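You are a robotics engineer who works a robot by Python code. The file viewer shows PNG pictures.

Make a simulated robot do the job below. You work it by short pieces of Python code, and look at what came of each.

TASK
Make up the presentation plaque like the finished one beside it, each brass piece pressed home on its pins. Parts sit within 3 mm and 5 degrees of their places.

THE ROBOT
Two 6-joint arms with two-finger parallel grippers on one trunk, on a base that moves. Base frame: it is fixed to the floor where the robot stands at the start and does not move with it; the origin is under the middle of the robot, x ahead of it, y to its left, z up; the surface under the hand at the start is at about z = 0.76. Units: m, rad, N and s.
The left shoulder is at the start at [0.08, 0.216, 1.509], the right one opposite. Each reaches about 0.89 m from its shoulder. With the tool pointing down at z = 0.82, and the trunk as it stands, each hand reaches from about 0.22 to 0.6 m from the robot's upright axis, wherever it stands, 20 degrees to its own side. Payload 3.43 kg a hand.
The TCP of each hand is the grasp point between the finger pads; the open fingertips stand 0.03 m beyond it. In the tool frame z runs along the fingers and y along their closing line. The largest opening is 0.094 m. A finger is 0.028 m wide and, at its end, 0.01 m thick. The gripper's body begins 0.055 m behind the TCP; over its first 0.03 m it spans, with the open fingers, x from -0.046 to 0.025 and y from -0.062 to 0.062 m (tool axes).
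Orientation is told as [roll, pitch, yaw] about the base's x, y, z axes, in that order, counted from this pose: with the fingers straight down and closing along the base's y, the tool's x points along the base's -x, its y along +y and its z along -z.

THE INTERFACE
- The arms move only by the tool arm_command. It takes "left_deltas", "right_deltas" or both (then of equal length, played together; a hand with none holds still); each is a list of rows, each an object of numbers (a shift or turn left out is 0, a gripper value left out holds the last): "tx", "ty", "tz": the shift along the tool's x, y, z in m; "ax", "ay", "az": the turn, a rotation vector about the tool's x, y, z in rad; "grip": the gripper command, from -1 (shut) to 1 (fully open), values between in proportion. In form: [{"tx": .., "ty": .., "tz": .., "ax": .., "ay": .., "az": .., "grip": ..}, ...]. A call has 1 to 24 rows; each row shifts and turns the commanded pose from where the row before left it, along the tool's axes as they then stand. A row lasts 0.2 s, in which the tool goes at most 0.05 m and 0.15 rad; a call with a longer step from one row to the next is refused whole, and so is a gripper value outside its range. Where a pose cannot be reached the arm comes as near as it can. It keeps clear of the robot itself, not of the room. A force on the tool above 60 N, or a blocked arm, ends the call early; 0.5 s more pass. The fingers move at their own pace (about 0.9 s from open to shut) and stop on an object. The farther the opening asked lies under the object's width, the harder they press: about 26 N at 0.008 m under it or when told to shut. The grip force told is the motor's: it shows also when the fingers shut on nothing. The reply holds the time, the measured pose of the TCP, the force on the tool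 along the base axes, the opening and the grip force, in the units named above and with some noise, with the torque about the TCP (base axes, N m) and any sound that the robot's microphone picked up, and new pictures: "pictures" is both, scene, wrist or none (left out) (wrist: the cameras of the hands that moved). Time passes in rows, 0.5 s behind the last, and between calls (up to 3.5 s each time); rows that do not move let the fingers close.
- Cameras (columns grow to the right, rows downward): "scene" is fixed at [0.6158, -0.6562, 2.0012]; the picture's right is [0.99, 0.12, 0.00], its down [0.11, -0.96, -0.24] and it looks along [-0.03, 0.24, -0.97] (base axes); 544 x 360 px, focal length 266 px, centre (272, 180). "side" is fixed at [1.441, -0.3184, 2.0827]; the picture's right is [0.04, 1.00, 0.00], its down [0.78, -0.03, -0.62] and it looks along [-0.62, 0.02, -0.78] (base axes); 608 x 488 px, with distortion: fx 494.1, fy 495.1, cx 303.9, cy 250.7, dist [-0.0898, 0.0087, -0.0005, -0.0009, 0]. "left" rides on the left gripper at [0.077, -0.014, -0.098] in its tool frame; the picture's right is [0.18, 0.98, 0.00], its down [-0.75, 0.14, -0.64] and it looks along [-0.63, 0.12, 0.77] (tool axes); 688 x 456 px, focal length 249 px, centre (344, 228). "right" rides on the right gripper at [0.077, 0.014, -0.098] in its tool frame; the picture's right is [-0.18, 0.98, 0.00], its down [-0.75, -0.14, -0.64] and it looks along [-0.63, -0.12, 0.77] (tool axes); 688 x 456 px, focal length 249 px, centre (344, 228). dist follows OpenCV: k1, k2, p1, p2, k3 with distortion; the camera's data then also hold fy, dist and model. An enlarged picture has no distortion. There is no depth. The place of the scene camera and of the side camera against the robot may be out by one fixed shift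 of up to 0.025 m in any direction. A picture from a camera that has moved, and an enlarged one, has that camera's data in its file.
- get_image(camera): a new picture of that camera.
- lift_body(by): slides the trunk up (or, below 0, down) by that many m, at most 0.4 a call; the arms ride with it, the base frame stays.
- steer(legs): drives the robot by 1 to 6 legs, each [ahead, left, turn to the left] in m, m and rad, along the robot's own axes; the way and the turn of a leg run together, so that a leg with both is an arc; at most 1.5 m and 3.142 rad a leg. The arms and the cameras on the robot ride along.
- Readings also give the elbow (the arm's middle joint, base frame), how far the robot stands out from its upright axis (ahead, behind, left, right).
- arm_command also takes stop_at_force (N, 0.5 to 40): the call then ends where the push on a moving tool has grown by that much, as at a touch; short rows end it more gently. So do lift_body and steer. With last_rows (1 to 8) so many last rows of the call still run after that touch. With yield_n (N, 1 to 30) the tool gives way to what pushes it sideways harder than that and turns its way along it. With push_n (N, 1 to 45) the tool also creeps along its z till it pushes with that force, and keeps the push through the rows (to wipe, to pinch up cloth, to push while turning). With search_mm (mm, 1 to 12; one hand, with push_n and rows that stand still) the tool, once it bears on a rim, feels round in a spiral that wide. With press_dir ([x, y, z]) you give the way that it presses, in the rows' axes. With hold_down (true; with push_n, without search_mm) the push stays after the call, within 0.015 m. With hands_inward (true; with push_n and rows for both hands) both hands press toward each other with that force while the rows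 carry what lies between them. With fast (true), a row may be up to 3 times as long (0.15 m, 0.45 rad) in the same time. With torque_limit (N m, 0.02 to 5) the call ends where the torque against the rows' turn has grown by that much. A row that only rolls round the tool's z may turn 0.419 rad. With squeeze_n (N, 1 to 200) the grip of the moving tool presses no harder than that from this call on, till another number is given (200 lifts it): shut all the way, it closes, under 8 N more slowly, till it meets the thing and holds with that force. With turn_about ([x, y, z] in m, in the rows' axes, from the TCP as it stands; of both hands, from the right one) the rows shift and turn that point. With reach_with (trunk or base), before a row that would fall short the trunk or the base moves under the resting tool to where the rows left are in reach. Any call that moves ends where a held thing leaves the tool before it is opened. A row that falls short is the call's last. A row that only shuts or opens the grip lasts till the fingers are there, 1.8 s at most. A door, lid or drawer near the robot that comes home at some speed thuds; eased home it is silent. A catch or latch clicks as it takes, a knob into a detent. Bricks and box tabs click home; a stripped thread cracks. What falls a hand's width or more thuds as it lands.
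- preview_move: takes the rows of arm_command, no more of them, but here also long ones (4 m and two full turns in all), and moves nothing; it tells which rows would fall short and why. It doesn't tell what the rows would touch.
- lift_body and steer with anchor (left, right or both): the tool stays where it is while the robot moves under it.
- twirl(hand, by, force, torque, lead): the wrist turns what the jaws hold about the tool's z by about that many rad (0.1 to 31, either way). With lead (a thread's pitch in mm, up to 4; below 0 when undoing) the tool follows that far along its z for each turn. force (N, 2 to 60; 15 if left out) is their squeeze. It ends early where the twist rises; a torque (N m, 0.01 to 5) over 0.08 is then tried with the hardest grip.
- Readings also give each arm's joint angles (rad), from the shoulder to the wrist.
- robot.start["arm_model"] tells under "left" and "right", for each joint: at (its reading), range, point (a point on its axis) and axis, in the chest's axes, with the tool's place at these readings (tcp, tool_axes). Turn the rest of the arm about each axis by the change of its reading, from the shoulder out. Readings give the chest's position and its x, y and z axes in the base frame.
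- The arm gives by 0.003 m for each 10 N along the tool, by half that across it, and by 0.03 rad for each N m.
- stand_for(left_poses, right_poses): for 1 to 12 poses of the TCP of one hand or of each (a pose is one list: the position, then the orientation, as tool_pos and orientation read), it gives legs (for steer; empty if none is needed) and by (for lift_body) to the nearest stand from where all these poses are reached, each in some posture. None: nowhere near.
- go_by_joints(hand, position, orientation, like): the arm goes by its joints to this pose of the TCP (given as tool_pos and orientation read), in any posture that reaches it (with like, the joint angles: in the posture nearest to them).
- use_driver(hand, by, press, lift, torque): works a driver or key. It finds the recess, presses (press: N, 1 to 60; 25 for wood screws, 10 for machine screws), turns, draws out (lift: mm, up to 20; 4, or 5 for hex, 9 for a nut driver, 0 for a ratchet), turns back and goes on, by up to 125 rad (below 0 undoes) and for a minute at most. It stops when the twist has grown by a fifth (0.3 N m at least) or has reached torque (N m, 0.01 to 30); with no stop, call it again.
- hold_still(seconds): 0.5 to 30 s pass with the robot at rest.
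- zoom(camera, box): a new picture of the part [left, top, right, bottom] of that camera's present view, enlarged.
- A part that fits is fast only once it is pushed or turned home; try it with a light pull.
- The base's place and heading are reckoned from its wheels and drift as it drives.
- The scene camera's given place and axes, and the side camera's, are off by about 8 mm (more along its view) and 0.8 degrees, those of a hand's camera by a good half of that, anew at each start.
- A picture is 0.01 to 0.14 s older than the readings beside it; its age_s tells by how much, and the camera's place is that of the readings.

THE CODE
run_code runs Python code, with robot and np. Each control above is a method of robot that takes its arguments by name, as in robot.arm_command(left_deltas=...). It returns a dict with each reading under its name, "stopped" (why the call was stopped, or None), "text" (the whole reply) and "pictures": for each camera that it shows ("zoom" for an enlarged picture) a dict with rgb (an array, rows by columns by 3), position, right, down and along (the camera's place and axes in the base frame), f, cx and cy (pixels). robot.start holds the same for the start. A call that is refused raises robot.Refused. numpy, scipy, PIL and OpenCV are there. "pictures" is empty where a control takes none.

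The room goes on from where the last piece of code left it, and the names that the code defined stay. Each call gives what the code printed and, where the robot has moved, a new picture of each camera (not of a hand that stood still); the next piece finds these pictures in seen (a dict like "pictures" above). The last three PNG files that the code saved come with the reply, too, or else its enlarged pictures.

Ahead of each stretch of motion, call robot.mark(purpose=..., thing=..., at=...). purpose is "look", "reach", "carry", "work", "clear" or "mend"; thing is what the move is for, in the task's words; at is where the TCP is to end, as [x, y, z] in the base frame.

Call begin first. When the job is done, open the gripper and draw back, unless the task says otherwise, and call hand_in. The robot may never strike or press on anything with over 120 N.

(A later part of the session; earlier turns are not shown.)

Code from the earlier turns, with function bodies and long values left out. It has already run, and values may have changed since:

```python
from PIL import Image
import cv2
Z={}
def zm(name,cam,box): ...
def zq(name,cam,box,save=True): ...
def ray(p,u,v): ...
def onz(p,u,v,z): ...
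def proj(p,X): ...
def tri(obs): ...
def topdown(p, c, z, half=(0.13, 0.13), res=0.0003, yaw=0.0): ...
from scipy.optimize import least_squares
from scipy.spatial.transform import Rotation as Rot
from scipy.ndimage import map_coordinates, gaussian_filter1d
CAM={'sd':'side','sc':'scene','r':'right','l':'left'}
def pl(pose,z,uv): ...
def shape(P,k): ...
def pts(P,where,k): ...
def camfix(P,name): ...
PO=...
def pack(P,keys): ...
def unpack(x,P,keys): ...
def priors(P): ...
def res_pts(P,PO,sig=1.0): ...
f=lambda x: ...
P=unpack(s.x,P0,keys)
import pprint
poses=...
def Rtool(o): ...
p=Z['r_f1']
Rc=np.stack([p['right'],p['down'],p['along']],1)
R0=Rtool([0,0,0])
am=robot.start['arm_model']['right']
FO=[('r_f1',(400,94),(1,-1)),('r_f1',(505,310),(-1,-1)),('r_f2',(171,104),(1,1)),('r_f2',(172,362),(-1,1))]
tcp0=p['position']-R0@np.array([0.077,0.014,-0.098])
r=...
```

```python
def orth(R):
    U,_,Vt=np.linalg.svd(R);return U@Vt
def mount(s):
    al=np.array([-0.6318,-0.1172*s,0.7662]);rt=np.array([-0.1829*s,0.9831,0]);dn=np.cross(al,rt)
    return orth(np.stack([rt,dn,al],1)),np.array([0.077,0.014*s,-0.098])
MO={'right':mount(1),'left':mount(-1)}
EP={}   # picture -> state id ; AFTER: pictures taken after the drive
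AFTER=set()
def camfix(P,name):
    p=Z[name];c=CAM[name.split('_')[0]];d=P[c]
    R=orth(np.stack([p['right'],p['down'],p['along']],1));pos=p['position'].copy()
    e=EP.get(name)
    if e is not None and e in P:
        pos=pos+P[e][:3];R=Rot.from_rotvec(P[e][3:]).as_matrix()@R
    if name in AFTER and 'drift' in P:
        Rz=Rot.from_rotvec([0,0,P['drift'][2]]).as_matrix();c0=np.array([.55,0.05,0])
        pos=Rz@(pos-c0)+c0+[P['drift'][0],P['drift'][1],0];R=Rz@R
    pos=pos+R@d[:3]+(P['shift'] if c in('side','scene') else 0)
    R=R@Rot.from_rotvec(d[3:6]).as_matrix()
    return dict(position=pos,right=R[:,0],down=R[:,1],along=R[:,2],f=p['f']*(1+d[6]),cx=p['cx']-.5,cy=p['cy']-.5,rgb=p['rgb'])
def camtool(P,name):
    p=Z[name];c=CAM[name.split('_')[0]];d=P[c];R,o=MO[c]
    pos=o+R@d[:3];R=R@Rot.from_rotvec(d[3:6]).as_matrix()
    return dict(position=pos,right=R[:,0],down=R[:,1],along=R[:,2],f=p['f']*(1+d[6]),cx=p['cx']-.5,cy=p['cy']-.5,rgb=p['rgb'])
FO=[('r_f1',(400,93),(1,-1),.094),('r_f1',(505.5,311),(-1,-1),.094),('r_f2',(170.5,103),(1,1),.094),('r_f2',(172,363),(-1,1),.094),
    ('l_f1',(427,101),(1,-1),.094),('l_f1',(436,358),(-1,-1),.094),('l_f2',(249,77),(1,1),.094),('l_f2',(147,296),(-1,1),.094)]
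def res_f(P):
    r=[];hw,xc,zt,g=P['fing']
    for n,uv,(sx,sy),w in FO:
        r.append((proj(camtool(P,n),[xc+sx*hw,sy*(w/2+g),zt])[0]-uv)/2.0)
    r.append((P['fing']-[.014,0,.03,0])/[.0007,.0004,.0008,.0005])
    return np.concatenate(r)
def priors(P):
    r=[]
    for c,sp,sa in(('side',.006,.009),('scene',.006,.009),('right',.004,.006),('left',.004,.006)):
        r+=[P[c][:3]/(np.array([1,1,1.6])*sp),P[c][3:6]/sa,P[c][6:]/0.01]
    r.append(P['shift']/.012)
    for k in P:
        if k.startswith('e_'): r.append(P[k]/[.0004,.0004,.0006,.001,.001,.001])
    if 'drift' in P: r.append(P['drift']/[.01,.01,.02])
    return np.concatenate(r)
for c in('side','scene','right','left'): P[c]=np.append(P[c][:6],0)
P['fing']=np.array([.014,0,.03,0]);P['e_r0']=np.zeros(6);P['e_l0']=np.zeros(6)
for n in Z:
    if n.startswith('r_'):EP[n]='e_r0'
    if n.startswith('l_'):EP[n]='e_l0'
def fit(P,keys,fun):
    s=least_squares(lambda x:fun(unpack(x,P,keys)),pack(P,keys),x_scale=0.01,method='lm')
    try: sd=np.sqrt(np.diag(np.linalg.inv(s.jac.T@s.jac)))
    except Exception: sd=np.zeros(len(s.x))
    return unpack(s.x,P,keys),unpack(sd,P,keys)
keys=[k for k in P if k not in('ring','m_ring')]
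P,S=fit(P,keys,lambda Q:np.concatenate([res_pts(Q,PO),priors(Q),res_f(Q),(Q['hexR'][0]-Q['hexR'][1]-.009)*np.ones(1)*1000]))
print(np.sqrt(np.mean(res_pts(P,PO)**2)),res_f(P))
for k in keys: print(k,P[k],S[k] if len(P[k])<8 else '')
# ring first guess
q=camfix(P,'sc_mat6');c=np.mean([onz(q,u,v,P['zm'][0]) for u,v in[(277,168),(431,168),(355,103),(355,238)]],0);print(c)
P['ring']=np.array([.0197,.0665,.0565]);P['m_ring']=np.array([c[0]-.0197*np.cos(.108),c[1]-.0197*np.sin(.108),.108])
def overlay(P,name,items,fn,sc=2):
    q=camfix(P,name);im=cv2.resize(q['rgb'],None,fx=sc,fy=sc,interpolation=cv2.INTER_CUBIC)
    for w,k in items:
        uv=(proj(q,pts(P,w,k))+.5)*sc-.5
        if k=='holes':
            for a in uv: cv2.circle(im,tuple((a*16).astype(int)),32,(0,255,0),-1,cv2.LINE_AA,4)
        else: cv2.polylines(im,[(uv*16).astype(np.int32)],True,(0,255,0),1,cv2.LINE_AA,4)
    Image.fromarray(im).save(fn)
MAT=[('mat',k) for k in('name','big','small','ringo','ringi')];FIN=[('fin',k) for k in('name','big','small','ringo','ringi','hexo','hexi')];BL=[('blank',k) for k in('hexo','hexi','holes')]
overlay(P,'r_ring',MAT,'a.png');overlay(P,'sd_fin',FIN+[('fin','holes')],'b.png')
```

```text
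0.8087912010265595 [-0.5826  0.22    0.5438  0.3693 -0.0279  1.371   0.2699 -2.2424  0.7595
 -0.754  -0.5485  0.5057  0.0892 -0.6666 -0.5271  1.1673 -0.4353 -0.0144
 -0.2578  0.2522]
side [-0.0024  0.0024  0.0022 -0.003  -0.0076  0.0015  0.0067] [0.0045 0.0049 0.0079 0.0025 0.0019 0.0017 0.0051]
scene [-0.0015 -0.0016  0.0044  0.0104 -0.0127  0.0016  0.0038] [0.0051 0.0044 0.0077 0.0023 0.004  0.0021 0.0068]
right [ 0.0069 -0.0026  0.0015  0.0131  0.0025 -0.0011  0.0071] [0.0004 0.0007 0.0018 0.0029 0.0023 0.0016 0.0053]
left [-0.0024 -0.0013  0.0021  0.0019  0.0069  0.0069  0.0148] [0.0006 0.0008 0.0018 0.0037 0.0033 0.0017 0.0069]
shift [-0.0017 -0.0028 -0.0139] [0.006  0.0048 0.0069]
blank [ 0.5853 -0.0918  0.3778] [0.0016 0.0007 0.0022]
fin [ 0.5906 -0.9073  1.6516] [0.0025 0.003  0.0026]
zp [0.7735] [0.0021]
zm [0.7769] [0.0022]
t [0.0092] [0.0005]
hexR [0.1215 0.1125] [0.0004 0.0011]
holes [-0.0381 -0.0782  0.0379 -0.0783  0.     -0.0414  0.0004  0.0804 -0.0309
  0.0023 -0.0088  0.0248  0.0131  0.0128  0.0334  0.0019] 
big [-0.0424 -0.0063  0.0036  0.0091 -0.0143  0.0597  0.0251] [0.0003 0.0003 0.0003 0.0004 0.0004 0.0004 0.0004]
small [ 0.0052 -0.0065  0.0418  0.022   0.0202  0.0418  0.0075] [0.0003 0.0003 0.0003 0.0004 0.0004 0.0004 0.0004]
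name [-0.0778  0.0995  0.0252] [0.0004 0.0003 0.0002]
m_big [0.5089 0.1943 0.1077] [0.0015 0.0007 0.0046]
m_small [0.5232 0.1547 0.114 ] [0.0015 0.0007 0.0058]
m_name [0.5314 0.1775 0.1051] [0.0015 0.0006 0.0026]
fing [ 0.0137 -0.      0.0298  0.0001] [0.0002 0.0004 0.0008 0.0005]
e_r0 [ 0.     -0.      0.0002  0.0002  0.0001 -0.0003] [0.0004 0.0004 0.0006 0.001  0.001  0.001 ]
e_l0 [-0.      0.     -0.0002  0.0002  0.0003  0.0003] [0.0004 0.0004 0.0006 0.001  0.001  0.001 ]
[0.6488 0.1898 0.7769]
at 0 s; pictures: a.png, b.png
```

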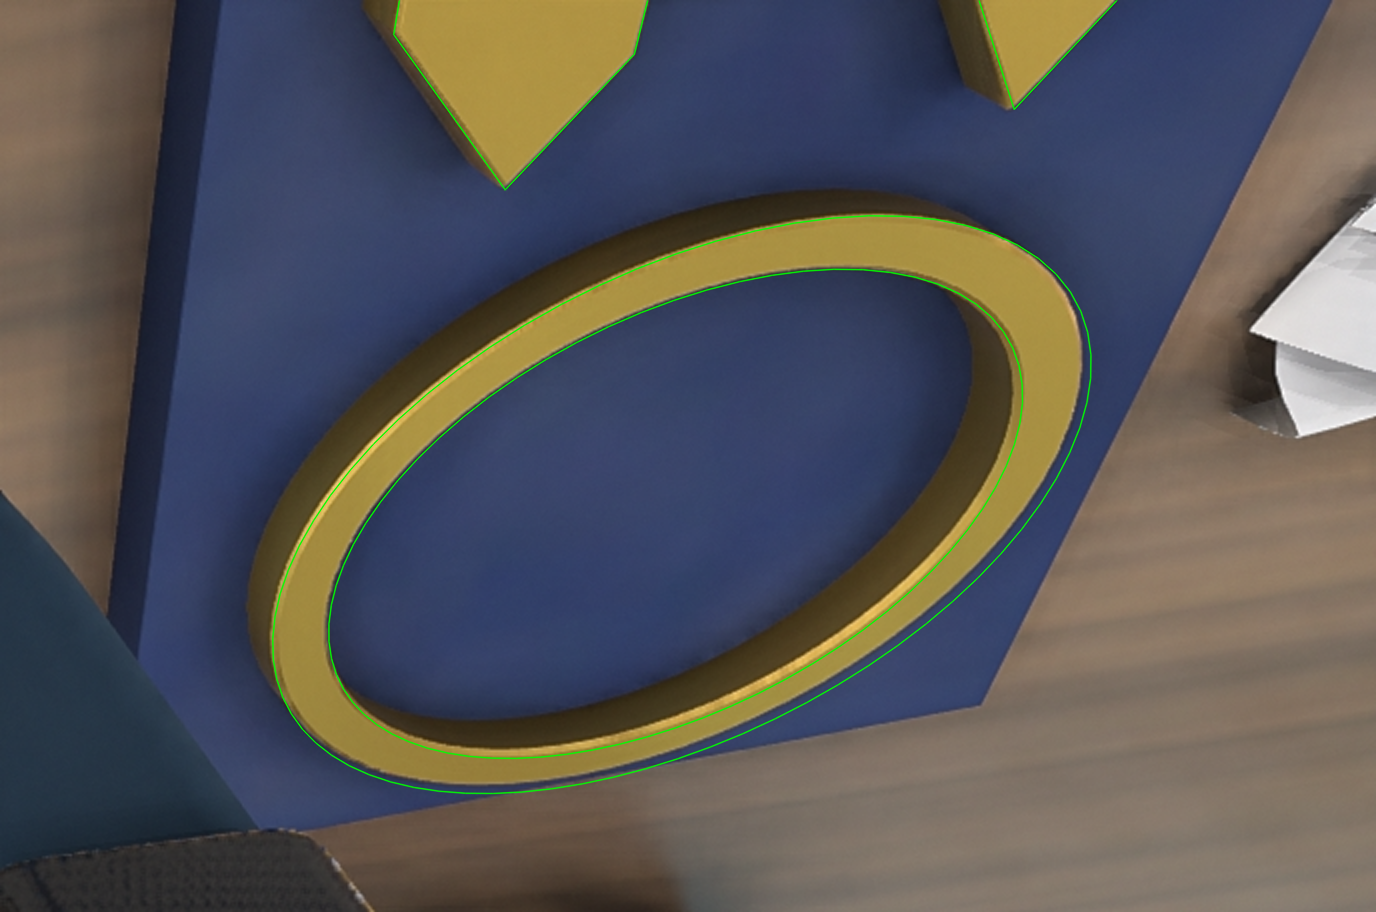

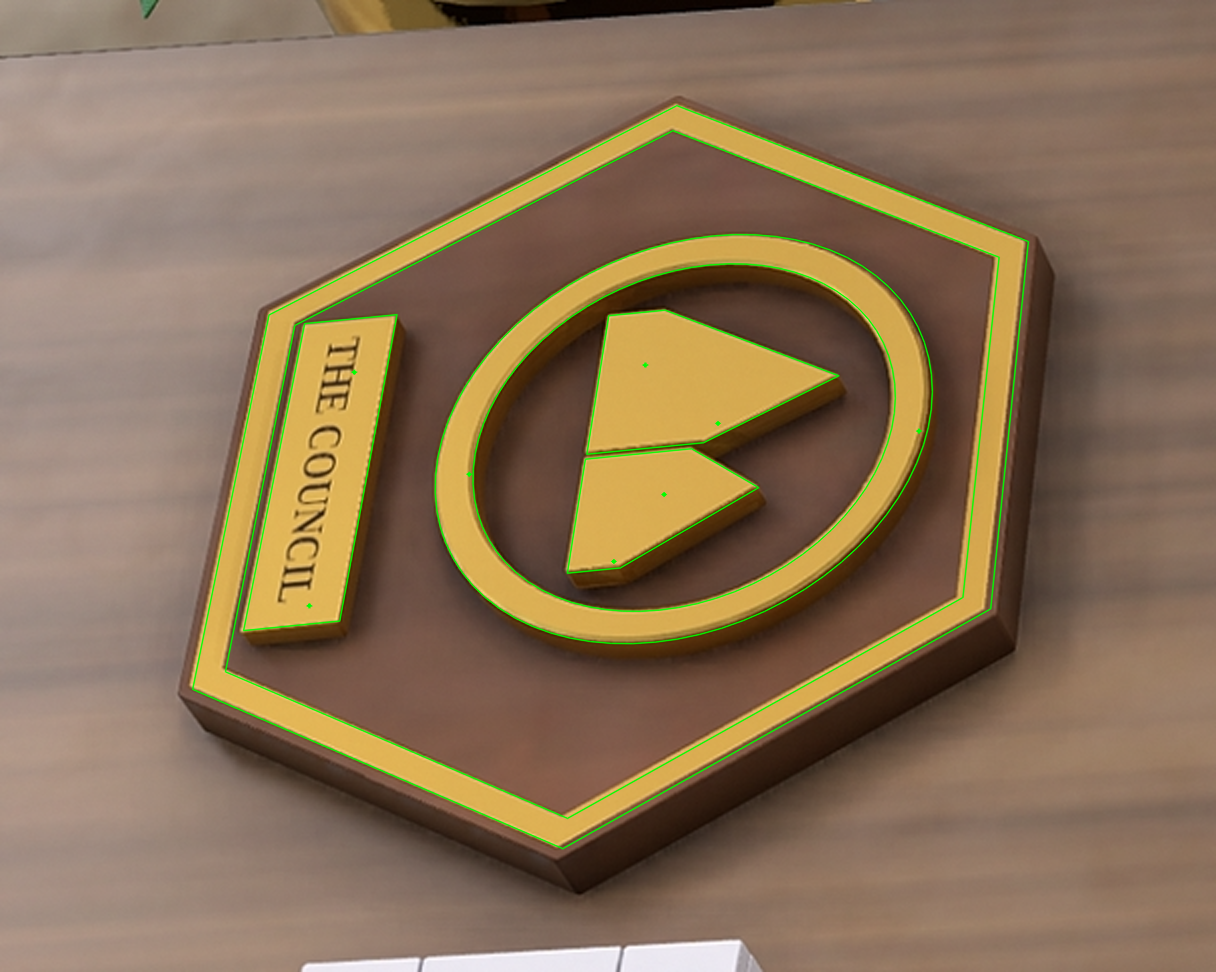

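```python
def samples(P,w,k,n=None):
    m=len(shape(P,k))
    if k.startswith('ring'): return np.arange(m),np.zeros(m)
    n=n or (14 if k.startswith('hex') else 9)
    t=np.linspace(.1,.9,n)
    return np.repeat(np.arange(m),n),np.tile(t,m)
def spts(X,i,t): return X[i]*(1-t[:,None])+X[(i+1)%len(X)]*t[:,None]
def measure(q,X,k,i,t,win=5,sm=1.0):
    img=q['rgb'].astype(float);H,W=img.shape[:2]
    A=spts(X,i,t)
    T=X[(i+1)%len(X)]-(X[i-1] if k.startswith('ring') else X[i]);T/=np.linalg.norm(T,axis=1)[:,None]
    a=proj(q,A);tg=proj(q,A+T*1e-4)-a;tg/=np.linalg.norm(tg,axis=1)[:,None]
    nr=np.stack([tg[:,1],-tg[:,0]],1)
    cen=X.mean(0);inw=proj(q,A+(cen-A)*0.01)-a
    nr*=np.where((nr*inw).sum(1)>0,-1,1)[:,None]
    if k in('hexi','ringi'): nr=-nr
    s=np.arange(-win-4,win+4.01,.25);out=[]
    front=(A-q['position'])@q['along']>0.02
    for j in range(len(a)):
        xy=a[j]+s[:,None]*nr[j]
        if not front[j] or xy[:,0].min()<3 or xy[:,1].min()<3 or xy[:,0].max()>W-4 or xy[:,1].max()>H-4: continue
        pr=np.mean([[map_coordinates(img[...,c],[xy[:,1]+o*tg[j,1],xy[:,0]+o*tg[j,0]],order=1) for c in range(3)] for o in(-2,-1,0,1,2)],0)
        g=gaussian_filter1d(pr[0]+pr[1]*0.7,sm*4,order=1)*4
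        ok=np.where(abs(s)<=win)[0];b=ok[np.argmin(g[ok])]
        if b in(ok[0],ok[-1]) or g[b]>-12: continue
        ins=pr[:,max(b-14,0)];o_=pr[:,min(b+14,len(s)-1)]
        if not(ins[0]>120 and ins[0]-ins[2]>60 and ins[1]>0.68*ins[0]): continue
        if o_[1]>o_[0]*1.25 and o_[1]>0.68*o_[2]: continue   # a finger hides it
        d=s[b]+.25*.5*(g[b-1]-g[b+1])/(g[b-1]-2*g[b]+g[b+1])
        out.append((i[j],t[j],*(a[j]+d*nr[j]),*nr[j]))
    return np.array(out).reshape(-1,6)
EO={}
def getedges(P,name,items,win=5):
    q=camfix(P,name)
    for w,k in items:
        if k=='holes': continue
        i,t=samples(P,w,k);m=measure(q,pts(P,w,k),k,i,t,win)
        if len(m)>3: EO[(name,w,k)]=m
        else: EO.pop((name,w,k),None)
def edge_r(P,key,q=None):
    name,w,k=key;m=EO[key];q=q or camfix(P,name)
    A=spts(pts(P,w,k),m[:,0].astype(int),m[:,1])
    return ((proj(q,A)-m[:,2:4])*m[:,4:6]).sum(1)
def soft(r): return np.sign(r)*np.sqrt(2*np.log1p(r*r/2))
def res_e(P,keys=None,sig=1.2):
    cams={};r=[]
    for key in (keys or EO):
        if key[0] not in cams: cams[key[0]]=camfix(P,key[0])
        r.append(soft(edge_r(P,key,cams[key[0]])/0.7)*0.7/sig)
    return np.concatenate(r)
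VIEWS={'sd_blank':BL,'r_blank':BL,'sc_blank6':BL,'l_blank':BL+MAT,'sc_fin5':FIN,'sd_fin':FIN,'sc_mat6':MAT,'sd_mat1':MAT,'sd_mat2':MAT,'r_mat':MAT,'r_ring':MAT,'l_mat':MAT,'l_ring':MAT}
POH=[x for x in PO if x[2]=='holes']
P['ring']=np.array([.0195,.0655,.0558])
keys=list(P)
for win in(7,4,3):
    for n,it in VIEWS.items(): getedges(P,n,it,win)
    P,S=fit(P,keys,lambda Q:np.concatenate([res_e(Q),res_pts(Q,POH),priors(Q),res_f(Q),(Q['m_ring'][2:]-.107)*1000]))
for key in EO: r=edge_r(P,key);print(key,len(r),round(np.median(r),2),round(r.std(),2),end=' | ')
print()
for k in keys: print(k,P[k],S[k] if len(P[k])<8 else '')
# thickness from side faces
q=camfix(P,'r_mat')
for k,i,uv in(('big',4,(428,298)),('big',3,(401,378)),('name',3,(276,166)),('name',2,(260,243)),('small',4,(194,384))):
    X=pts(P,'mat',k)[i];hs=np.arange(0,.015,.0001);e=[np.linalg.norm(proj(q,X-[0,0,h])[0]-uv) for h in hs];print(k,hs[np.argmin(e)],min(e))
```

```text
('sd_blank', 'blank', 'hexo') 84 0.19 0.1 | ('sd_blank', 'blank', 'hexi') 84 -0.04 0.08 | ('r_blank', 'blank', 'hexo') 69 -0.05 0.09 | ('r_blank', 'blank', 'hexi') 66 -0.02 0.09 | ('sc_blank6', 'blank', 'hexo') 84 -0.03 0.08 | ('sc_blank6', 'blank', 'hexi') 84 0.01 0.07 | ('l_blank', 'blank', 'hexo') 40 -0.15 0.21 | ('l_blank', 'blank', 'hexi') 40 -0.14 0.19 | ('l_blank', 'mat', 'name') 9 0.08 0.41 | ('l_blank', 'mat', 'big') 45 -0.05 0.15 | ('l_blank', 'mat', 'small') 45 -0.05 0.24 | ('l_blank', 'mat', 'ringo') 33 -0.0 0.54 | ('l_blank', 'mat', 'ringi') 35 0.02 0.47 | ('sc_fin5', 'fin', 'name') 36 0.0 0.27 | ('sc_fin5', 'fin', 'big') 45 0.05 0.34 | ('sc_fin5', 'fin', 'small') 45 -0.02 0.33 | ('sc_fin5', 'fin', 'ringo') 72 0.49 0.19 | ('sc_fin5', 'fin', 'ringi') 72 0.46 0.29 | ('sc_fin5', 'fin', 'hexo') 84 -0.07 0.1 | ('sc_fin5', 'fin', 'hexi')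 84 0.05 0.11 | ('sd_fin', 'fin', 'name') 36 0.07 0.84 | ('sd_fin', 'fin', 'big') 45 0.04 0.28 | ('sd_fin', 'fin', 'small') 45 0.17 0.27 | ('sd_fin', 'fin', 'ringo') 72 -0.03 0.22 | ('sd_fin', 'fin', 'ringi') 72 0.03 0.24 | ('sd_fin', 'fin', 'hexo') 84 -0.0 0.1 | ('sd_fin', 'fin', 'hexi') 84 0.07 0.11 | ('sc_mat6', 'mat', 'name') 36 -0.1 0.29 | ('sc_mat6', 'mat', 'big') 45 -0.11 0.27 | ('sc_mat6', 'mat', 'small') 45 -0.02 0.16 | ('sc_mat6', 'mat', 'ringo') 72 0.2 0.35 | ('sc_mat6', 'mat', 'ringi') 72 0.22 0.29 | ('sd_mat1', 'mat', 'name') 36 -0.28 1.52 | ('sd_mat1', 'mat', 'big') 45 -0.02 0.52 | ('sd_mat1', 'mat', 'small') 45 0.02 0.31 | ('sd_mat1', 'mat', 'ringo') 35 0.05 0.35 | ('sd_mat1', 'mat', 'ringi') 34 -0.12 0.29 | ('sd_mat2', 'mat', 'big') 22 0.15 0.28 | ('sd_mat2', 'mat', 'small') 41 0.04 0.3 | ('sd_mat2', 'mat', 'ringo') 72 0.08 0.19 | ('sd_mat2', 'mat', 'ringi') 72 -0.07 0.38 | ('r_mat', 'mat', 'name') 36 0.33 0.68 | ('r_mat', 'mat', 'big') 45 -0.28 0.45 | ('r_mat', 'mat', 'small') 34 0.12 0.41 | ('r_ring', 'mat', 'big') 7 -0.33 0.44 | ('r_ring', 'mat', 'small') 22 -0.35 0.87 | ('r_ring', 'mat', 'ringo') 72 -0.54 0.44 | ('r_ring', 'mat', 'ringi') 72 -0.44 0.38 | ('l_mat', 'mat', 'name') 9 -0.59 0.92 | ('l_mat', 'mat', 'big') 45 0.12 0.26 | ('l_mat', 'mat', 'small') 45 -0.15 0.61 | ('l_ring', 'mat', 'ringo') 51 -0.17 0.38 | ('l_ring', 'mat', 'ringi') 45 0.04 0.94 | ('l_mat', 'mat', 'ringo') 5 0.09 0.07 | ('l_ring', 'mat', 'big') 4 0.19 0.35 | 
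side [-0.0006  0.0037  0.0001 -0.0059 -0.0094  0.0012  0.0053] [0.0043 0.0045 0.0067 0.0009 0.001  0.0011 0.0031]
scene [-0.0057 -0.001   0.0038  0.0091 -0.0016 -0.0012  0.003 ] [0.0045 0.0042 0.0073 0.0015 0.0017 0.0013 0.0059]
right [ 0.0063 -0.0035  0.003   0.0062  0.0064  0.     -0.0045] [0.0003 0.0006 0.0016 0.0014 0.0014 0.0012 0.0025]
left [-0.0018 -0.0024  0.0035 -0.0064  0.0029  0.0085  0.0025] [0.0004 0.0007 0.0016 0.0018 0.0023 0.0012 0.0039]
shift [-0.0119 -0.0001 -0.0141] [0.0048 0.0044 0.006 ]
blank [ 0.5847 -0.0914  0.3769] [0.0012 0.0005 0.0017]
fin [ 0.5902 -0.9054  1.6486] [0.0017 0.0019 0.0018]
zp [0.7776] [0.0018]
zm [0.7805] [0.0018]
t [0.0086] [0.0002]
hexR [0.1209 0.1118] [0.0002 0.0002]
holes [-0.038  -0.0778  0.0377 -0.0777 -0.     -0.041   0.0001  0.0807 -0.031
  0.0026 -0.0089  0.0251  0.0129  0.0132  0.0331  0.0023] 
big [-0.0423 -0.006   0.0033  0.009  -0.0144  0.06    0.0257] [0.0002 0.0002 0.0002 0.0004 0.0002 0.0003 0.0004]
small [ 0.0048 -0.006   0.0414  0.0225  0.0197  0.042   0.0076] [0.0001 0.0002 0.0002 0.0003 0.0002 0.0003 0.0003]
name [-0.0775  0.0991  0.0255] [0.0002 0.0002 0.0002]
ring [0.0198 0.0658 0.056 ] [0.0001 0.0001 0.0001]
m_big [0.5082 0.1939 0.1078] [0.0011 0.0004 0.0046]
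m_small [0.5222 0.1543 0.1089] [0.0011 0.0004 0.0056]
m_name [0.531  0.1765 0.1101] [0.0011 0.0005 0.0032]
m_ring [0.6278 0.1881 0.107 ] [0.0012 0.0004 0.001 ]
fing [ 0.0137 -0.      0.0297  0.0001] [0.0002 0.0004 0.0008 0.0005]
e_r0 [ 0.0003 -0.0001  0.0002  0.0003 -0.0003 -0.0002] [0.0004 0.0004 0.0005 0.001  0.001  0.0009]
e_l0 [-0.0002  0.0001 -0.0002  0.0006  0.0002 -0.0004] [0.0004 0.0004 0.0005 0.001  0.001  0.0009]
big 0.0082 0.9909420182734913
big 0.0079 0.29773529728851605
name 0.006 0.41092878059686133
name 0.0064 3.914492976413664
small 0.0077 2.4092245509642947
at 0 s; pictures: none, as the robot has not moved
```

```python
TI={'big':0,'small':1,'name':2,'ringo':3,'ringi':3,'ring':3}
def pts(P,where,k):
    s=shape(P,k)
    if where in('blank','fin'):
        return pl(P[where],P['zp'][0]+(0 if k=='holes' else P['hb'][0] if k in('hexo','hexi') else P['t'][TI[k]]),s)
    if where=='mat': return pl(P['m_'+(k if not k.startswith('ring') else 'ring')],P['zm'][0]+P['t'][TI[k]],s)
    if where in P:  # free 6-dof pose of the plaque frame (piece underside at w=0)
        return Rot.from_rotvec(P[where][3:]).apply(pl([0,0,0],P['t'][TI[k]],s))+P[where][:3]
P['zm']=P['zm']-.008;P['t']=np.array([.008,.008,.006,.008]);P['hb']=np.zeros(1)
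def allres(Q): return np.concatenate([res_e(Q),res_pts(Q,POH),priors(Q),res_f(Q),(Q['m_ring'][2:]-.108)*1000,(Q['t']-[.008,.008,.006,.008])/[.0002,.0002,.0002,.001],Q['hb']/.0005])
keys=list(P)
for win in(3,3):
    P,S=fit(P,keys,allres)
    for n,it in VIEWS.items(): getedges(P,n,it,win)
for k in keys: print(k,P[k])
robot.mark(purpose='reach',thing='large brass peak',at=[0.538,0.112,0.879])
r=robot.steer(legs=[[0.09,0.22,0.0]]);print(r['text'])
```

```text
side [-0.0011  0.0038  0.0017 -0.005  -0.0091  0.0014  0.0043]
scene [-0.0049 -0.0015  0.0033  0.0091 -0.0031 -0.0006  0.0029]
right [ 0.0063 -0.0036  0.0021  0.0058  0.0065 -0.0009  0.0003]
left [-0.0019 -0.0022  0.0032 -0.0046  0.0032  0.0078  0.0053]
shift [-0.0105 -0.0002 -0.0151]
blank [ 0.585  -0.0914  0.3773]
fin [ 0.5901 -0.9054  1.6471]
zp [0.7776]
zm [0.772]
t [0.0082 0.0082 0.0062 0.0077]
hexR [0.1209 0.1118]
holes [-0.038  -0.0779  0.0377 -0.0778 -0.     -0.041   0.0002  0.0807 -0.0309
  0.0026 -0.0089  0.0251  0.013   0.0132  0.0332  0.0023]
big [-0.0421 -0.006   0.0035  0.0093 -0.0143  0.0601  0.0258]
small [ 0.005  -0.006   0.0416  0.0227  0.0199  0.0422  0.0077]
name [-0.0782  0.0996  0.0254]
ring [0.0197 0.0658 0.056 ]
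m_big [0.5082 0.194  0.108 ]
m_small [0.5222 0.1544 0.1097]
m_name [0.5318 0.1779 0.1088]
m_ring [0.6282 0.1882 0.108 ]
fing [ 0.0137 -0.      0.0297  0.0002]
e_r0 [ 0.0001 -0.      0.0004  0.0002 -0.0002 -0.    ]
e_l0 [-0.0001  0.     -0.0004  0.0004  0.0002 -0.0003]
hb [-0.0005]
t: 2.4
left_tool_pos: [0.609, 0.5913, 1.069]
left_orientation: [-0.002, 0.002, -0.005]
left_ft_force: [-0.1, 0.5, 0.9]
left_moment: [0.01, -0.03, 0.0]
left_gripper_width: 0.0941
left_grasp_force: 0.0
left_joint angles: [0.33, 0.342, 0.0, 1.648, 0.0, -1.99, -0.33]
left_elbow: [0.319, 0.4933, 1.1809]
right_tool_pos: [0.5373, 0.1162, 0.9788]
right_orientation: [-0.003, 0.001, -0.006]
right_ft_force: [0.2, -0.5, 0.2]
right_moment: [0.04, 0.03, -0.04]
right_gripper_width: 0.0938
right_grasp_force: 0.0
right_joint angles: [-0.283, 0.079, 0.0, 1.717, 0.0, -1.796, 0.283]
right_elbow: [0.23, 0.0287, 1.1514]
trunk travel left (down, up): [-0.84, 0.0]
robot x, y, heading: [0.0884, 0.2271, -0.004]
stands out: [0.567, 0.402, 0.429, 0.375]
chest position: [0.0905, 0.2292, 1.5074]
chest axes: [[1.0, -0.0056, -0.001], [0.0056, 1.0, -0.0019], [0.001, 0.0019, 1.0]]
at 2 s; pictures: scene, right, left, side
```

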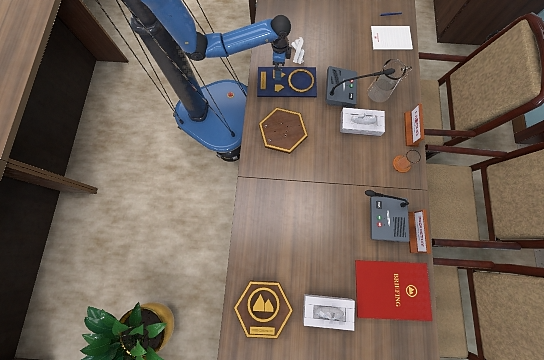

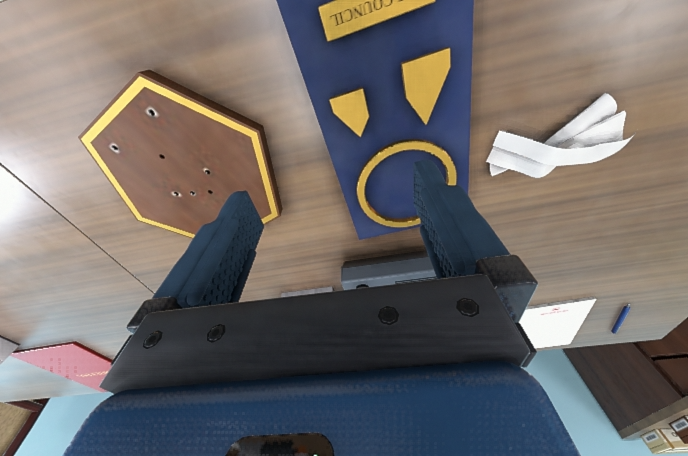

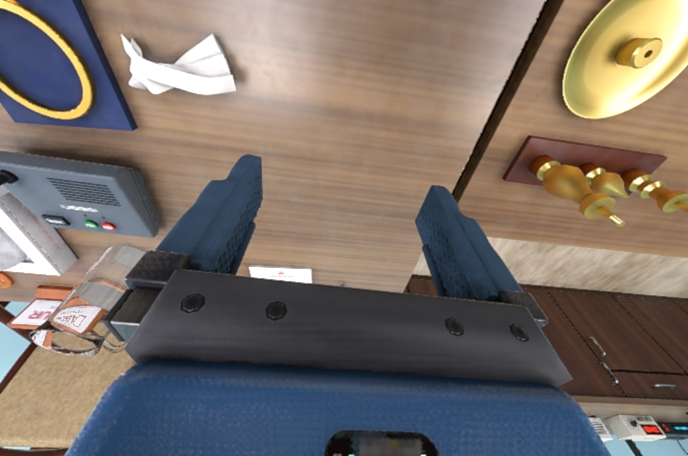

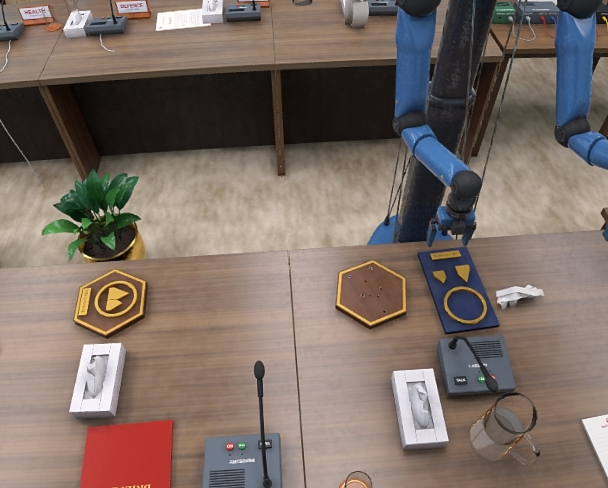

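```python
def campose_from(r):
    R=Rtool(r['right_orientation']);Rm,o=MO['right']
    return np.array(r['right_tool_pos'])+R@o,R@Rm
print(campose_from(r)[0],campose_from(r)[1].T,seen['right']['position'],seen['right']['right'],seen['right']['down'],seen['right']['along'])
def snap(tag,boxes):
    e='e_'+tag;P[e]=np.zeros(6);names=[]
    for j,b in enumerate(boxes):
        n='r_%s_%d'%(tag,j);zq(n,'right',[int(x) for x in b],False);EP[n]=e;AFTER.add(n);names.append(n)
    return names
n1=snap('a',[[70,60,290,245],[310,0,470,145],[340,130,475,235]])
print(Z[n1[0]]['position'],Z[n1[0]]['along'])
r=robot.lift_body(by=-0.10);print(r['text'])
```

```text
[0.4605 0.131  1.0768] [[ 0.1887  0.982  -0.003 ]
 [ 0.7531 -0.1427  0.6423]
 [ 0.6303 -0.1234 -0.7665]] [0.4622 0.1321 1.0751] [ 0.1898  0.9819 -0.0027] [ 0.7541 -0.144   0.6407] [ 0.6287 -0.1237 -0.7678]
[0.4622 0.1321 1.0751] [ 0.6287 -0.1237 -0.7678]
t: 4.2
left_tool_pos: [0.6087, 0.5889, 0.9693]
left_orientation: [0.0, 0.0, -0.005]
left_ft_force: [0.1, 0.6, -0.4]
left_moment: [-0.02, 0.02, 0.02]
left_gripper_width: 0.0941
left_grasp_force: 0.0
left_joint angles: [0.33, 0.342, 0.0, 1.648, 0.0, -1.99, -0.33]
left_elbow: [0.3196, 0.4932, 1.0801]
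right_tool_pos: [0.5366, 0.1142, 0.8814]
right_orientation: [-0.002, 0.0, -0.006]
right_ft_force: [-0.7, 0.0, 0.6]
right_moment: [0.0, -0.02, 0.02]
right_gripper_width: 0.0938
right_grasp_force: 0.0
right_joint angles: [-0.281, 0.079, 0.0, 1.719, 0.0, -1.798, 0.281]
right_elbow: [0.2314, 0.0262, 1.0501]
trunk travel left (down, up): [-0.74, 0.1]
robot x, y, heading: [0.0883, 0.2267, -0.004]
stands out: [0.567, 0.402, 0.427, 0.375]
chest position: [0.0884, 0.2272, 1.4095]
chest axes: [[1.0, -0.0059, 0.0], [0.0059, 1.0, -0.0001], [0.0, 0.0001, 1.0]]
at 4 s; pictures: scene, right, left, side, 031_zoom.png, 032_zoom.png, 033_zoom.png
```

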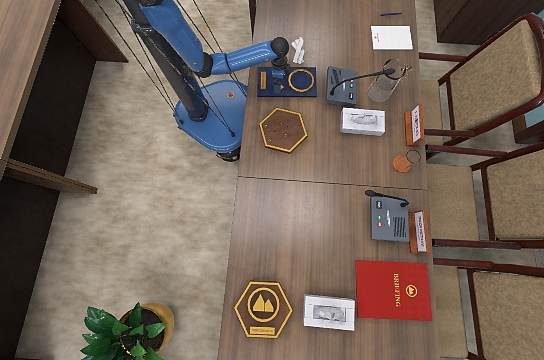

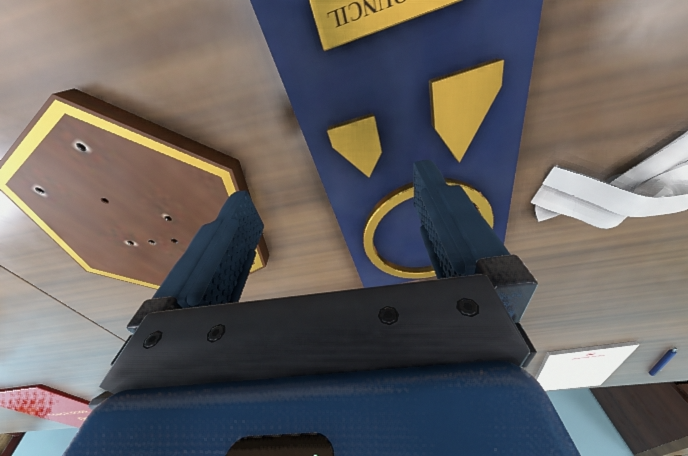

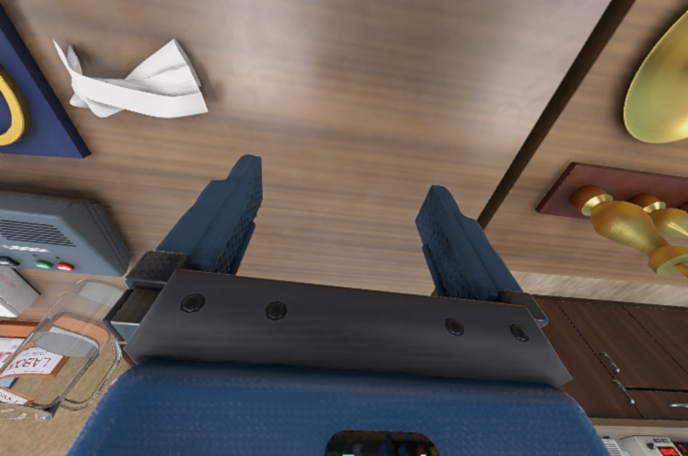

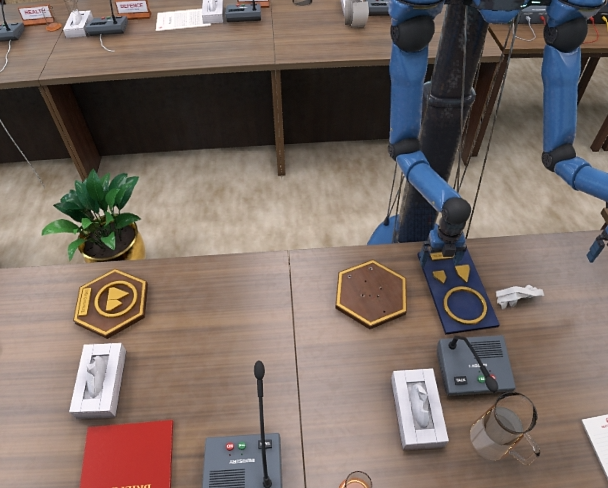

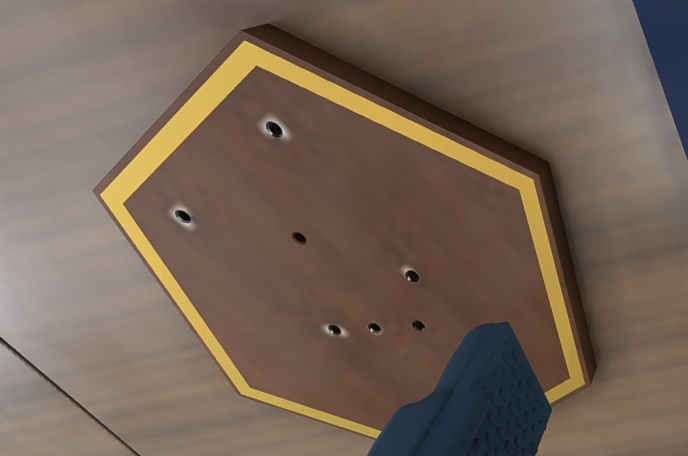

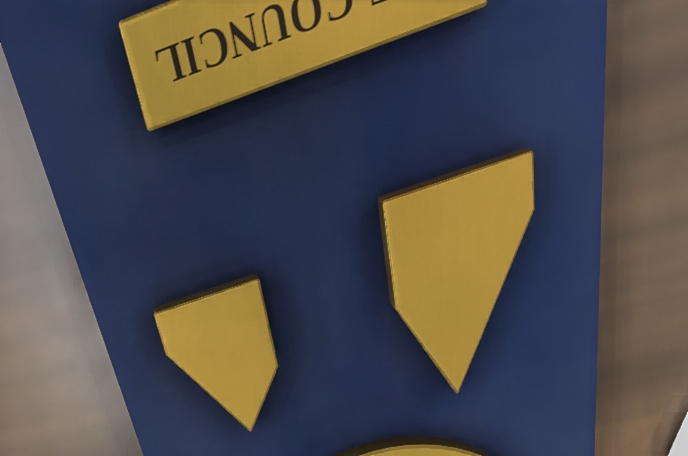

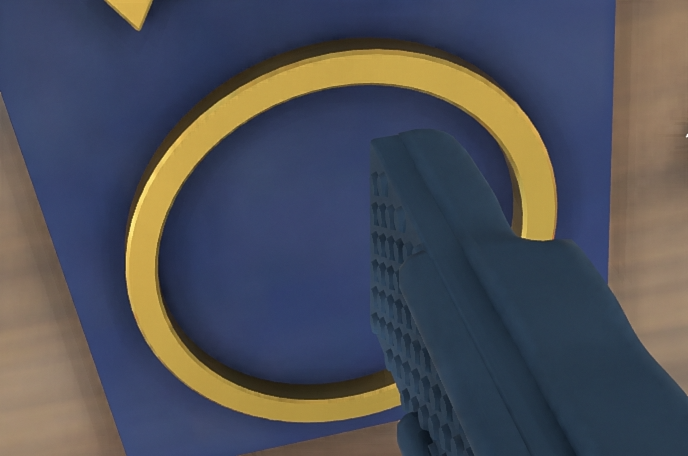

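```python
last=r
n2=snap('b',[[0,80,280,295],[300,0,520,190],[350,160,510,290]])
print(campose_from(r)[0],Z[n2[0]]['position'])
def priors(P):
    r=[]
    for c,sp,sa in(('side',.006,.009),('scene',.006,.009),('right',.004,.006),('left',.004,.006)):
        r+=[P[c][:3]/(np.array([1,1,1.6])*sp),P[c][3:6]/sa,P[c][6:]/0.003]
    r.append(P['shift']/.012)
    for k in P:
        if k.startswith('e_'): r.append(P[k]/[.001,.001,.001,.002,.002,.002])
    if 'drift' in P: r.append(P['drift']/[.01,.01,.02])
    return np.concatenate(r)
P['drift']=np.zeros(3)
for n in n1+n2: VIEWS[n]=BL if n.endswith('0') else MAT
for win,sg in((20,6),(10,3),(5,1.2)):
    for n in n1+n2: getedges(P,n,VIEWS[n],win)
    ks=[k for k in EO if k[0] in n1+n2]
    P,S=fit(P,['drift','e_a','e_b'],lambda Q:np.concatenate([res_e(Q,ks,sg)*(1 if win==5 else 3),priors(Q)]))
    print(P['drift'],P['e_a'],P['e_b'],len(res_e(P,ks)),res_e(P,ks).std())
keys=list(P)
for win in(4,3):
    for n,it in VIEWS.items(): getedges(P,n,it,win)
    P,S=fit(P,keys,allres)
for key in EO:
    if key[0] in n1+n2: r_=edge_r(P,key);print(key,len(r_),round(np.median(r_),2),round(r_.std(),2),end=' | ')
print()
for k in keys: print(k,P[k],S[k] if len(P[k])<8 else '')
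overlay(P,n2[0],BL,'a.png',1);overlay(P,n2[1],MAT,'b.png',1)
zq('r_h','right',[10,125,125,215])
```

```text
[0.4597 0.1289 0.9794] [0.4607 0.128  0.977 ]
[-0.0005  0.0009  0.0049] [-0.0004 -0.0006  0.0011  0.0009 -0.0015  0.0006] [ 0.0004  0.0006  0.0004  0.0001 -0.0008 -0.0006] 655 0.30237395710034676
[-0.0006  0.0008  0.0049] [-0.0005 -0.0007  0.0011  0.0012 -0.0019  0.0007] [ 0.0005  0.0007  0.0003  0.0001 -0.0009 -0.0007] 667 0.29864698704180864
[-0.0006  0.0008  0.0049] [-0.0004 -0.0007  0.0011  0.0012 -0.0018  0.0007] [ 0.0004  0.0007  0.0003  0.0001 -0.0009 -0.0007] 673 0.2988843931885282
('r_a_0', 'blank', 'hexo') 68 -0.07 0.08 | ('r_a_0', 'blank', 'hexi') 68 0.01 0.08 | ('r_a_1', 'mat', 'name') 18 -0.15 0.19 | ('r_a_1', 'mat', 'big') 45 -0.13 0.25 | ('r_a_1', 'mat', 'small') 45 -0.0 0.26 | ('r_a_2', 'mat', 'ringo') 59 -0.18 0.25 | ('r_a_2', 'mat', 'ringi') 58 -0.04 0.8 | ('r_b_0', 'blank', 'hexo') 53 0.01 0.11 | ('r_b_0', 'blank', 'hexi') 53 -0.02 0.07 | ('r_b_1', 'mat', 'name') 16 -0.19 0.18 | ('r_b_1', 'mat', 'big') 45 -0.16 0.37 | ('r_b_1', 'mat', 'small') 45 -0.09 0.22 | ('r_b_2', 'mat', 'small') 11 -0.27 0.11 | ('r_b_2', 'mat', 'ringo') 49 -0.21 0.28 | ('r_b_2', 'mat', 'ringi') 37 -0.29 0.5 | ('r_a_2', 'mat', 'small') 4 -0.33 0.18 | 
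side [-0.0013  0.0034  0.0035 -0.0048 -0.0095  0.001   0.0017] [0.0042 0.0044 0.0063 0.0009 0.0012 0.0014 0.0022]
scene [-0.0041 -0.0016  0.0037  0.0086 -0.0038 -0.0009  0.0006] [0.0045 0.0041 0.006  0.0009 0.0017 0.0017 0.0028]
right [ 0.0062 -0.0037  0.0018  0.0051  0.0069 -0.0009  0.0015] [0.0003 0.0006 0.0016 0.0013 0.0016 0.0014 0.0016]
left [-0.0019 -0.0022  0.0037 -0.0046  0.0038  0.0071  0.0014] [0.0004 0.0007 0.0016 0.0023 0.0024 0.0015 0.0024]
shift [-0.0104  0.0003 -0.0167] [0.0049 0.0045 0.0059]
blank [ 0.585  -0.0915  0.3776] [0.0014 0.001  0.0019]
fin [ 0.5906 -0.9062  1.6479] [0.0022 0.0032 0.0021]
zp [0.7771] [0.0019]
zm [0.7715] [0.0019]
t [0.0082 0.0082 0.0062 0.0076] [0.0001 0.0001 0.0001 0.0001]
hexR [0.121  0.1119] [0.0004 0.0003]
holes [-0.038  -0.0779  0.0378 -0.0778  0.     -0.041   0.0002  0.0808 -0.0309
  0.0026 -0.0089  0.0251  0.013   0.0132  0.0332  0.0023] 
big [-0.0421 -0.006   0.0035  0.0094 -0.0142  0.0602  0.0258] [0.0002 0.0002 0.0001 0.0003 0.0002 0.0003 0.0003]
small [ 0.005  -0.006   0.0417  0.0226  0.0199  0.0424  0.0076] [0.0001 0.0002 0.0002 0.0003 0.0002 0.0002 0.0003]
name [-0.0782  0.0998  0.0256] [0.0003 0.0003 0.0001]
ring [0.0197 0.0659 0.056 ] [0.0001 0.0002 0.0002]
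m_big [0.508  0.1941 0.1084] [0.0013 0.0008 0.0039]
m_small [0.5221 0.1545 0.1099] [0.0013 0.0008 0.0046]
m_name [0.5318 0.178  0.1087] [0.0013 0.0008 0.0026]
m_ring [0.6281 0.1883 0.108 ] [0.0014 0.0008 0.001 ]
fing [ 0.0138 -0.      0.0297  0.0002] [0.0002 0.0004 0.0008 0.0005]
e_r0 [ 0.0001 -0.0002  0.0003 -0.      0.0007  0.0001] [0.0008 0.0009 0.0006 0.0012 0.0013 0.0017]
e_l0 [ 0.      0.0001 -0.0009  0.0011  0.0003 -0.0002] [0.0008 0.0009 0.0007 0.0018 0.0019 0.0017]
hb [-0.0005] [0.0002]
e_a [-0.0005 -0.0007  0.0008  0.0008 -0.0012  0.0007] [0.0007 0.0007 0.0005 0.0012 0.0013 0.0014]
e_b [ 0.0005  0.0007 -0.     -0.0002 -0.0002 -0.0007] [0.0007 0.0007 0.0006 0.0012 0.0013 0.0014]
drift [-0.0007  0.001   0.0051] [0.0011 0.0011 0.0022]
at 4 s; pictures: a.png, b.png, r_h.png
```

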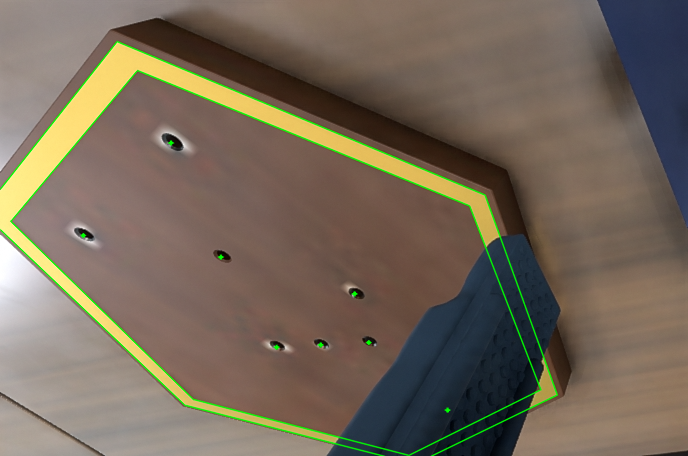

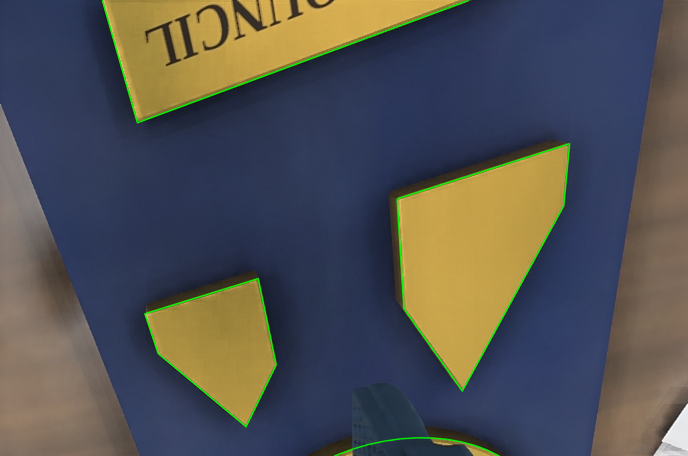

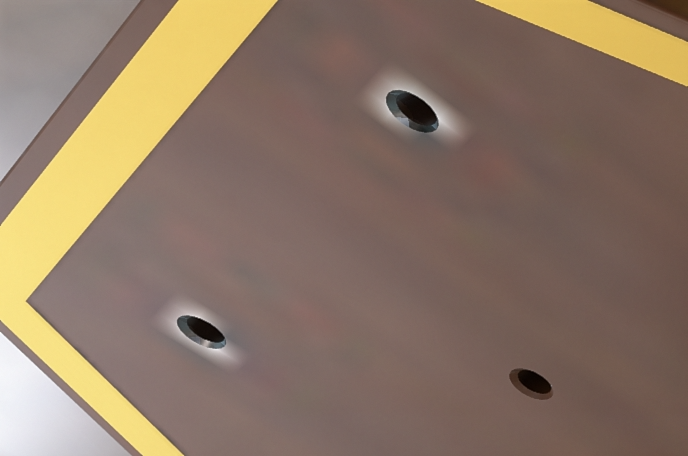

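```python
EP['r_h']='e_b';AFTER.add('r_h')
zq('r_h2','right',[95,180,210,256],False);EP['r_h2']='e_b';AFTER.add('r_h2')
def holeview(P,names,fn,zz=None):
    rows=[]
    for n in names:
        q=camfix(P,n);row=[]
        for h in pts(P,'blank','holes'):
            im=topdown(q,h,(P['zp'][0]+P['hb'][0]) if zz is None else zz,half=(.0075,.0075),res=.0001,yaw=P['blank'][2]).copy()
            im=np.clip(im.astype(float)*1.7,0,255).astype(np.uint8)
            cv2.circle(im,(int(74.5*16),int(74.5*16)),36*16,(0,255,0),1,cv2.LINE_AA,4);row.append(im)
        rows.append(np.hstack(row))
    Image.fromarray(np.vstack(rows)).save(fn)
holeview(P,['r_h','r_h2','r_a_0','r_blank','sd_blank','sc_blank6'],'a.png')
```

```text
at 4 s; pictures: a.png
```

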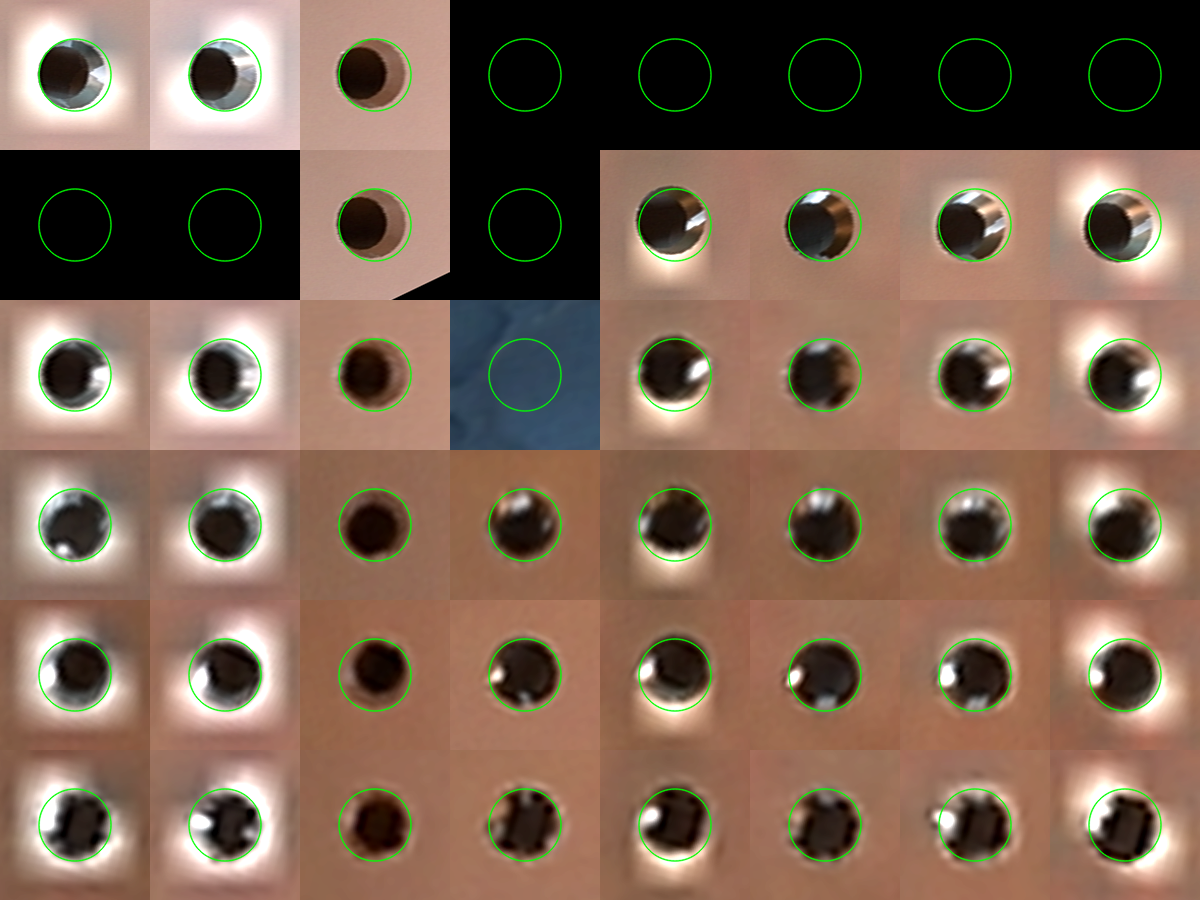

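```python
P['zp']=P['zp']+P['hb']-.0003;P['hb']=np.array([.0003])
P['holes']=np.array([[-.0379,-.0779],[.0379,-.0779],[0,-.0411],[0,.0808],[-.031,.0028],[-.009,.025],[.013,.013],[.033,.0021]]).ravel()
def allres(Q): return np.concatenate([res_e(Q),priors(Q),res_f(Q),(Q['m_ring'][2:]-.108)*1000,(Q['t']-[.008,.008,.006,.008])/[.0002,.0002,.0002,.001]])
def toolpose(P,name):
    Q=dict(P);Q['right']=np.zeros(7);q=camfix(Q,name);Rm,o=MO['right']
    R=np.stack([q['right'],q['down'],q['along']],1)@Rm.T
    return q['position']-R@o,R
def rpy(R): return Rot.from_matrix(R@np.diag([-1.,1,-1])).as_euler('xyz')
def Ry(y): return Rtool([0,0,y])
def gv(w): return float(np.clip(2*w/0.094-1,-1,1))
def path(p0,R0,ctrl,R1,step=0.035,n=None,grip=None,grow=0,rspan=(0,1),ease=True):
    # Bezier through control points, eased; returns rows in tool axes
    C=np.array([p0]+list(ctrl),float);t=np.linspace(0,1,400)[:,None];B=[c*np.ones_like(t) for c in C]
    while len(B)>1: B=[a*(1-t)+b*t for a,b in zip(B[:-1],B[1:])]
    B=B[0];s=np.r_[0,np.cumsum(np.linalg.norm(np.diff(B,axis=0),axis=1))];L=s[-1]
    rv=Rot.from_matrix(R0.T@R1).as_rotvec();k=1.3 if ease else 1
    n=n or int(max(2,np.ceil(k*L/step),np.ceil(k*np.linalg.norm(rv)/(rspan[1]-rspan[0])/0.142)))
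    u=np.arange(n+1)/n
    if ease: u=0.5*u+0.5*(3*u*u-2*u**3)
    rows=[];p,R=np.array(p0,float),R0
    for j,a in enumerate(u[1:]):
        pn=np.array([np.interp(a*L,s,B[:,i]) for i in range(3)]) if L>0 else p
        Rn=R0@Rot.from_rotvec(rv*np.clip((a-rspan[0])/(rspan[1]-rspan[0]),0,1)).as_matrix()
        d=R.T@(pn-p);w=Rot.from_matrix(R.T@Rn).as_rotvec()
        row=dict(zip(('tx','ty','tz','ax','ay','az'),[float(x) for x in(*d,*w)]))
        if grip is not None and j>=grow: row['grip']=grip
        rows.append(row);p,R=pn,Rn
    return rows
def brief(r):
    print({k:r[k] for k in('t','stopped','right_tool_pos','right_orientation','right_ft_force','right_moment','right_gripper_width','right_grasp_force','right_joint angles','chest position')})
    for l in r['text'].split('\n'):
        if not l.startswith(('t:','left_','right_','trunk','robot x','stands','chest')): print('  >',l)
p0,R0=toolpose(P,n2[0]);print(p0,rpy(R0))
GB=np.array([-.0193,.009])
g=pl(P['m_big'],P['zm'][0]+.0315,GB)[0];print(g)
pre=g+[0,0,.025]
rows=path(p0,R0,[[pre[0],pre[1],p0[2]-.01],pre],Ry(P['m_big'][2]),grip=gv(.062))
print(len(rows),robot.preview_move(right_deltas=rows)['text'])
robot.mark(purpose='reach',thing='large brass peak',at=[float(x) for x in g])
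r=robot.arm_command(right_deltas=rows);brief(r);print(pre)
```

```text
[0.5371 0.1151 0.879 ] [ 0.0007 -0.0001 -0.0017]
[0.5149 0.2142 0.803 ]
5 every row is in reach
{'t': 5.7, 'stopped': None, 'right_tool_pos': [0.5154, 0.2127, 0.8266], 'right_orientation': [0.001, 0.004, 0.106], 'right_ft_force': [1.0, 0.2, -0.4], 'right_moment': [-0.01, 0.0, 0.02], 'right_gripper_width': 0.0623, 'right_grasp_force': 0.0, 'right_joint angles': [-0.532, 0.131, 0.0, 1.491, 0.002, -1.623, 0.421], 'chest position': [0.0888, 0.2271, 1.4095]}
  > right joints allow a turn about the tool's z of: [2.443, -3.316]
[0.5149 0.2142 0.828 ]
at 6 s; pictures: scene, right, side
```

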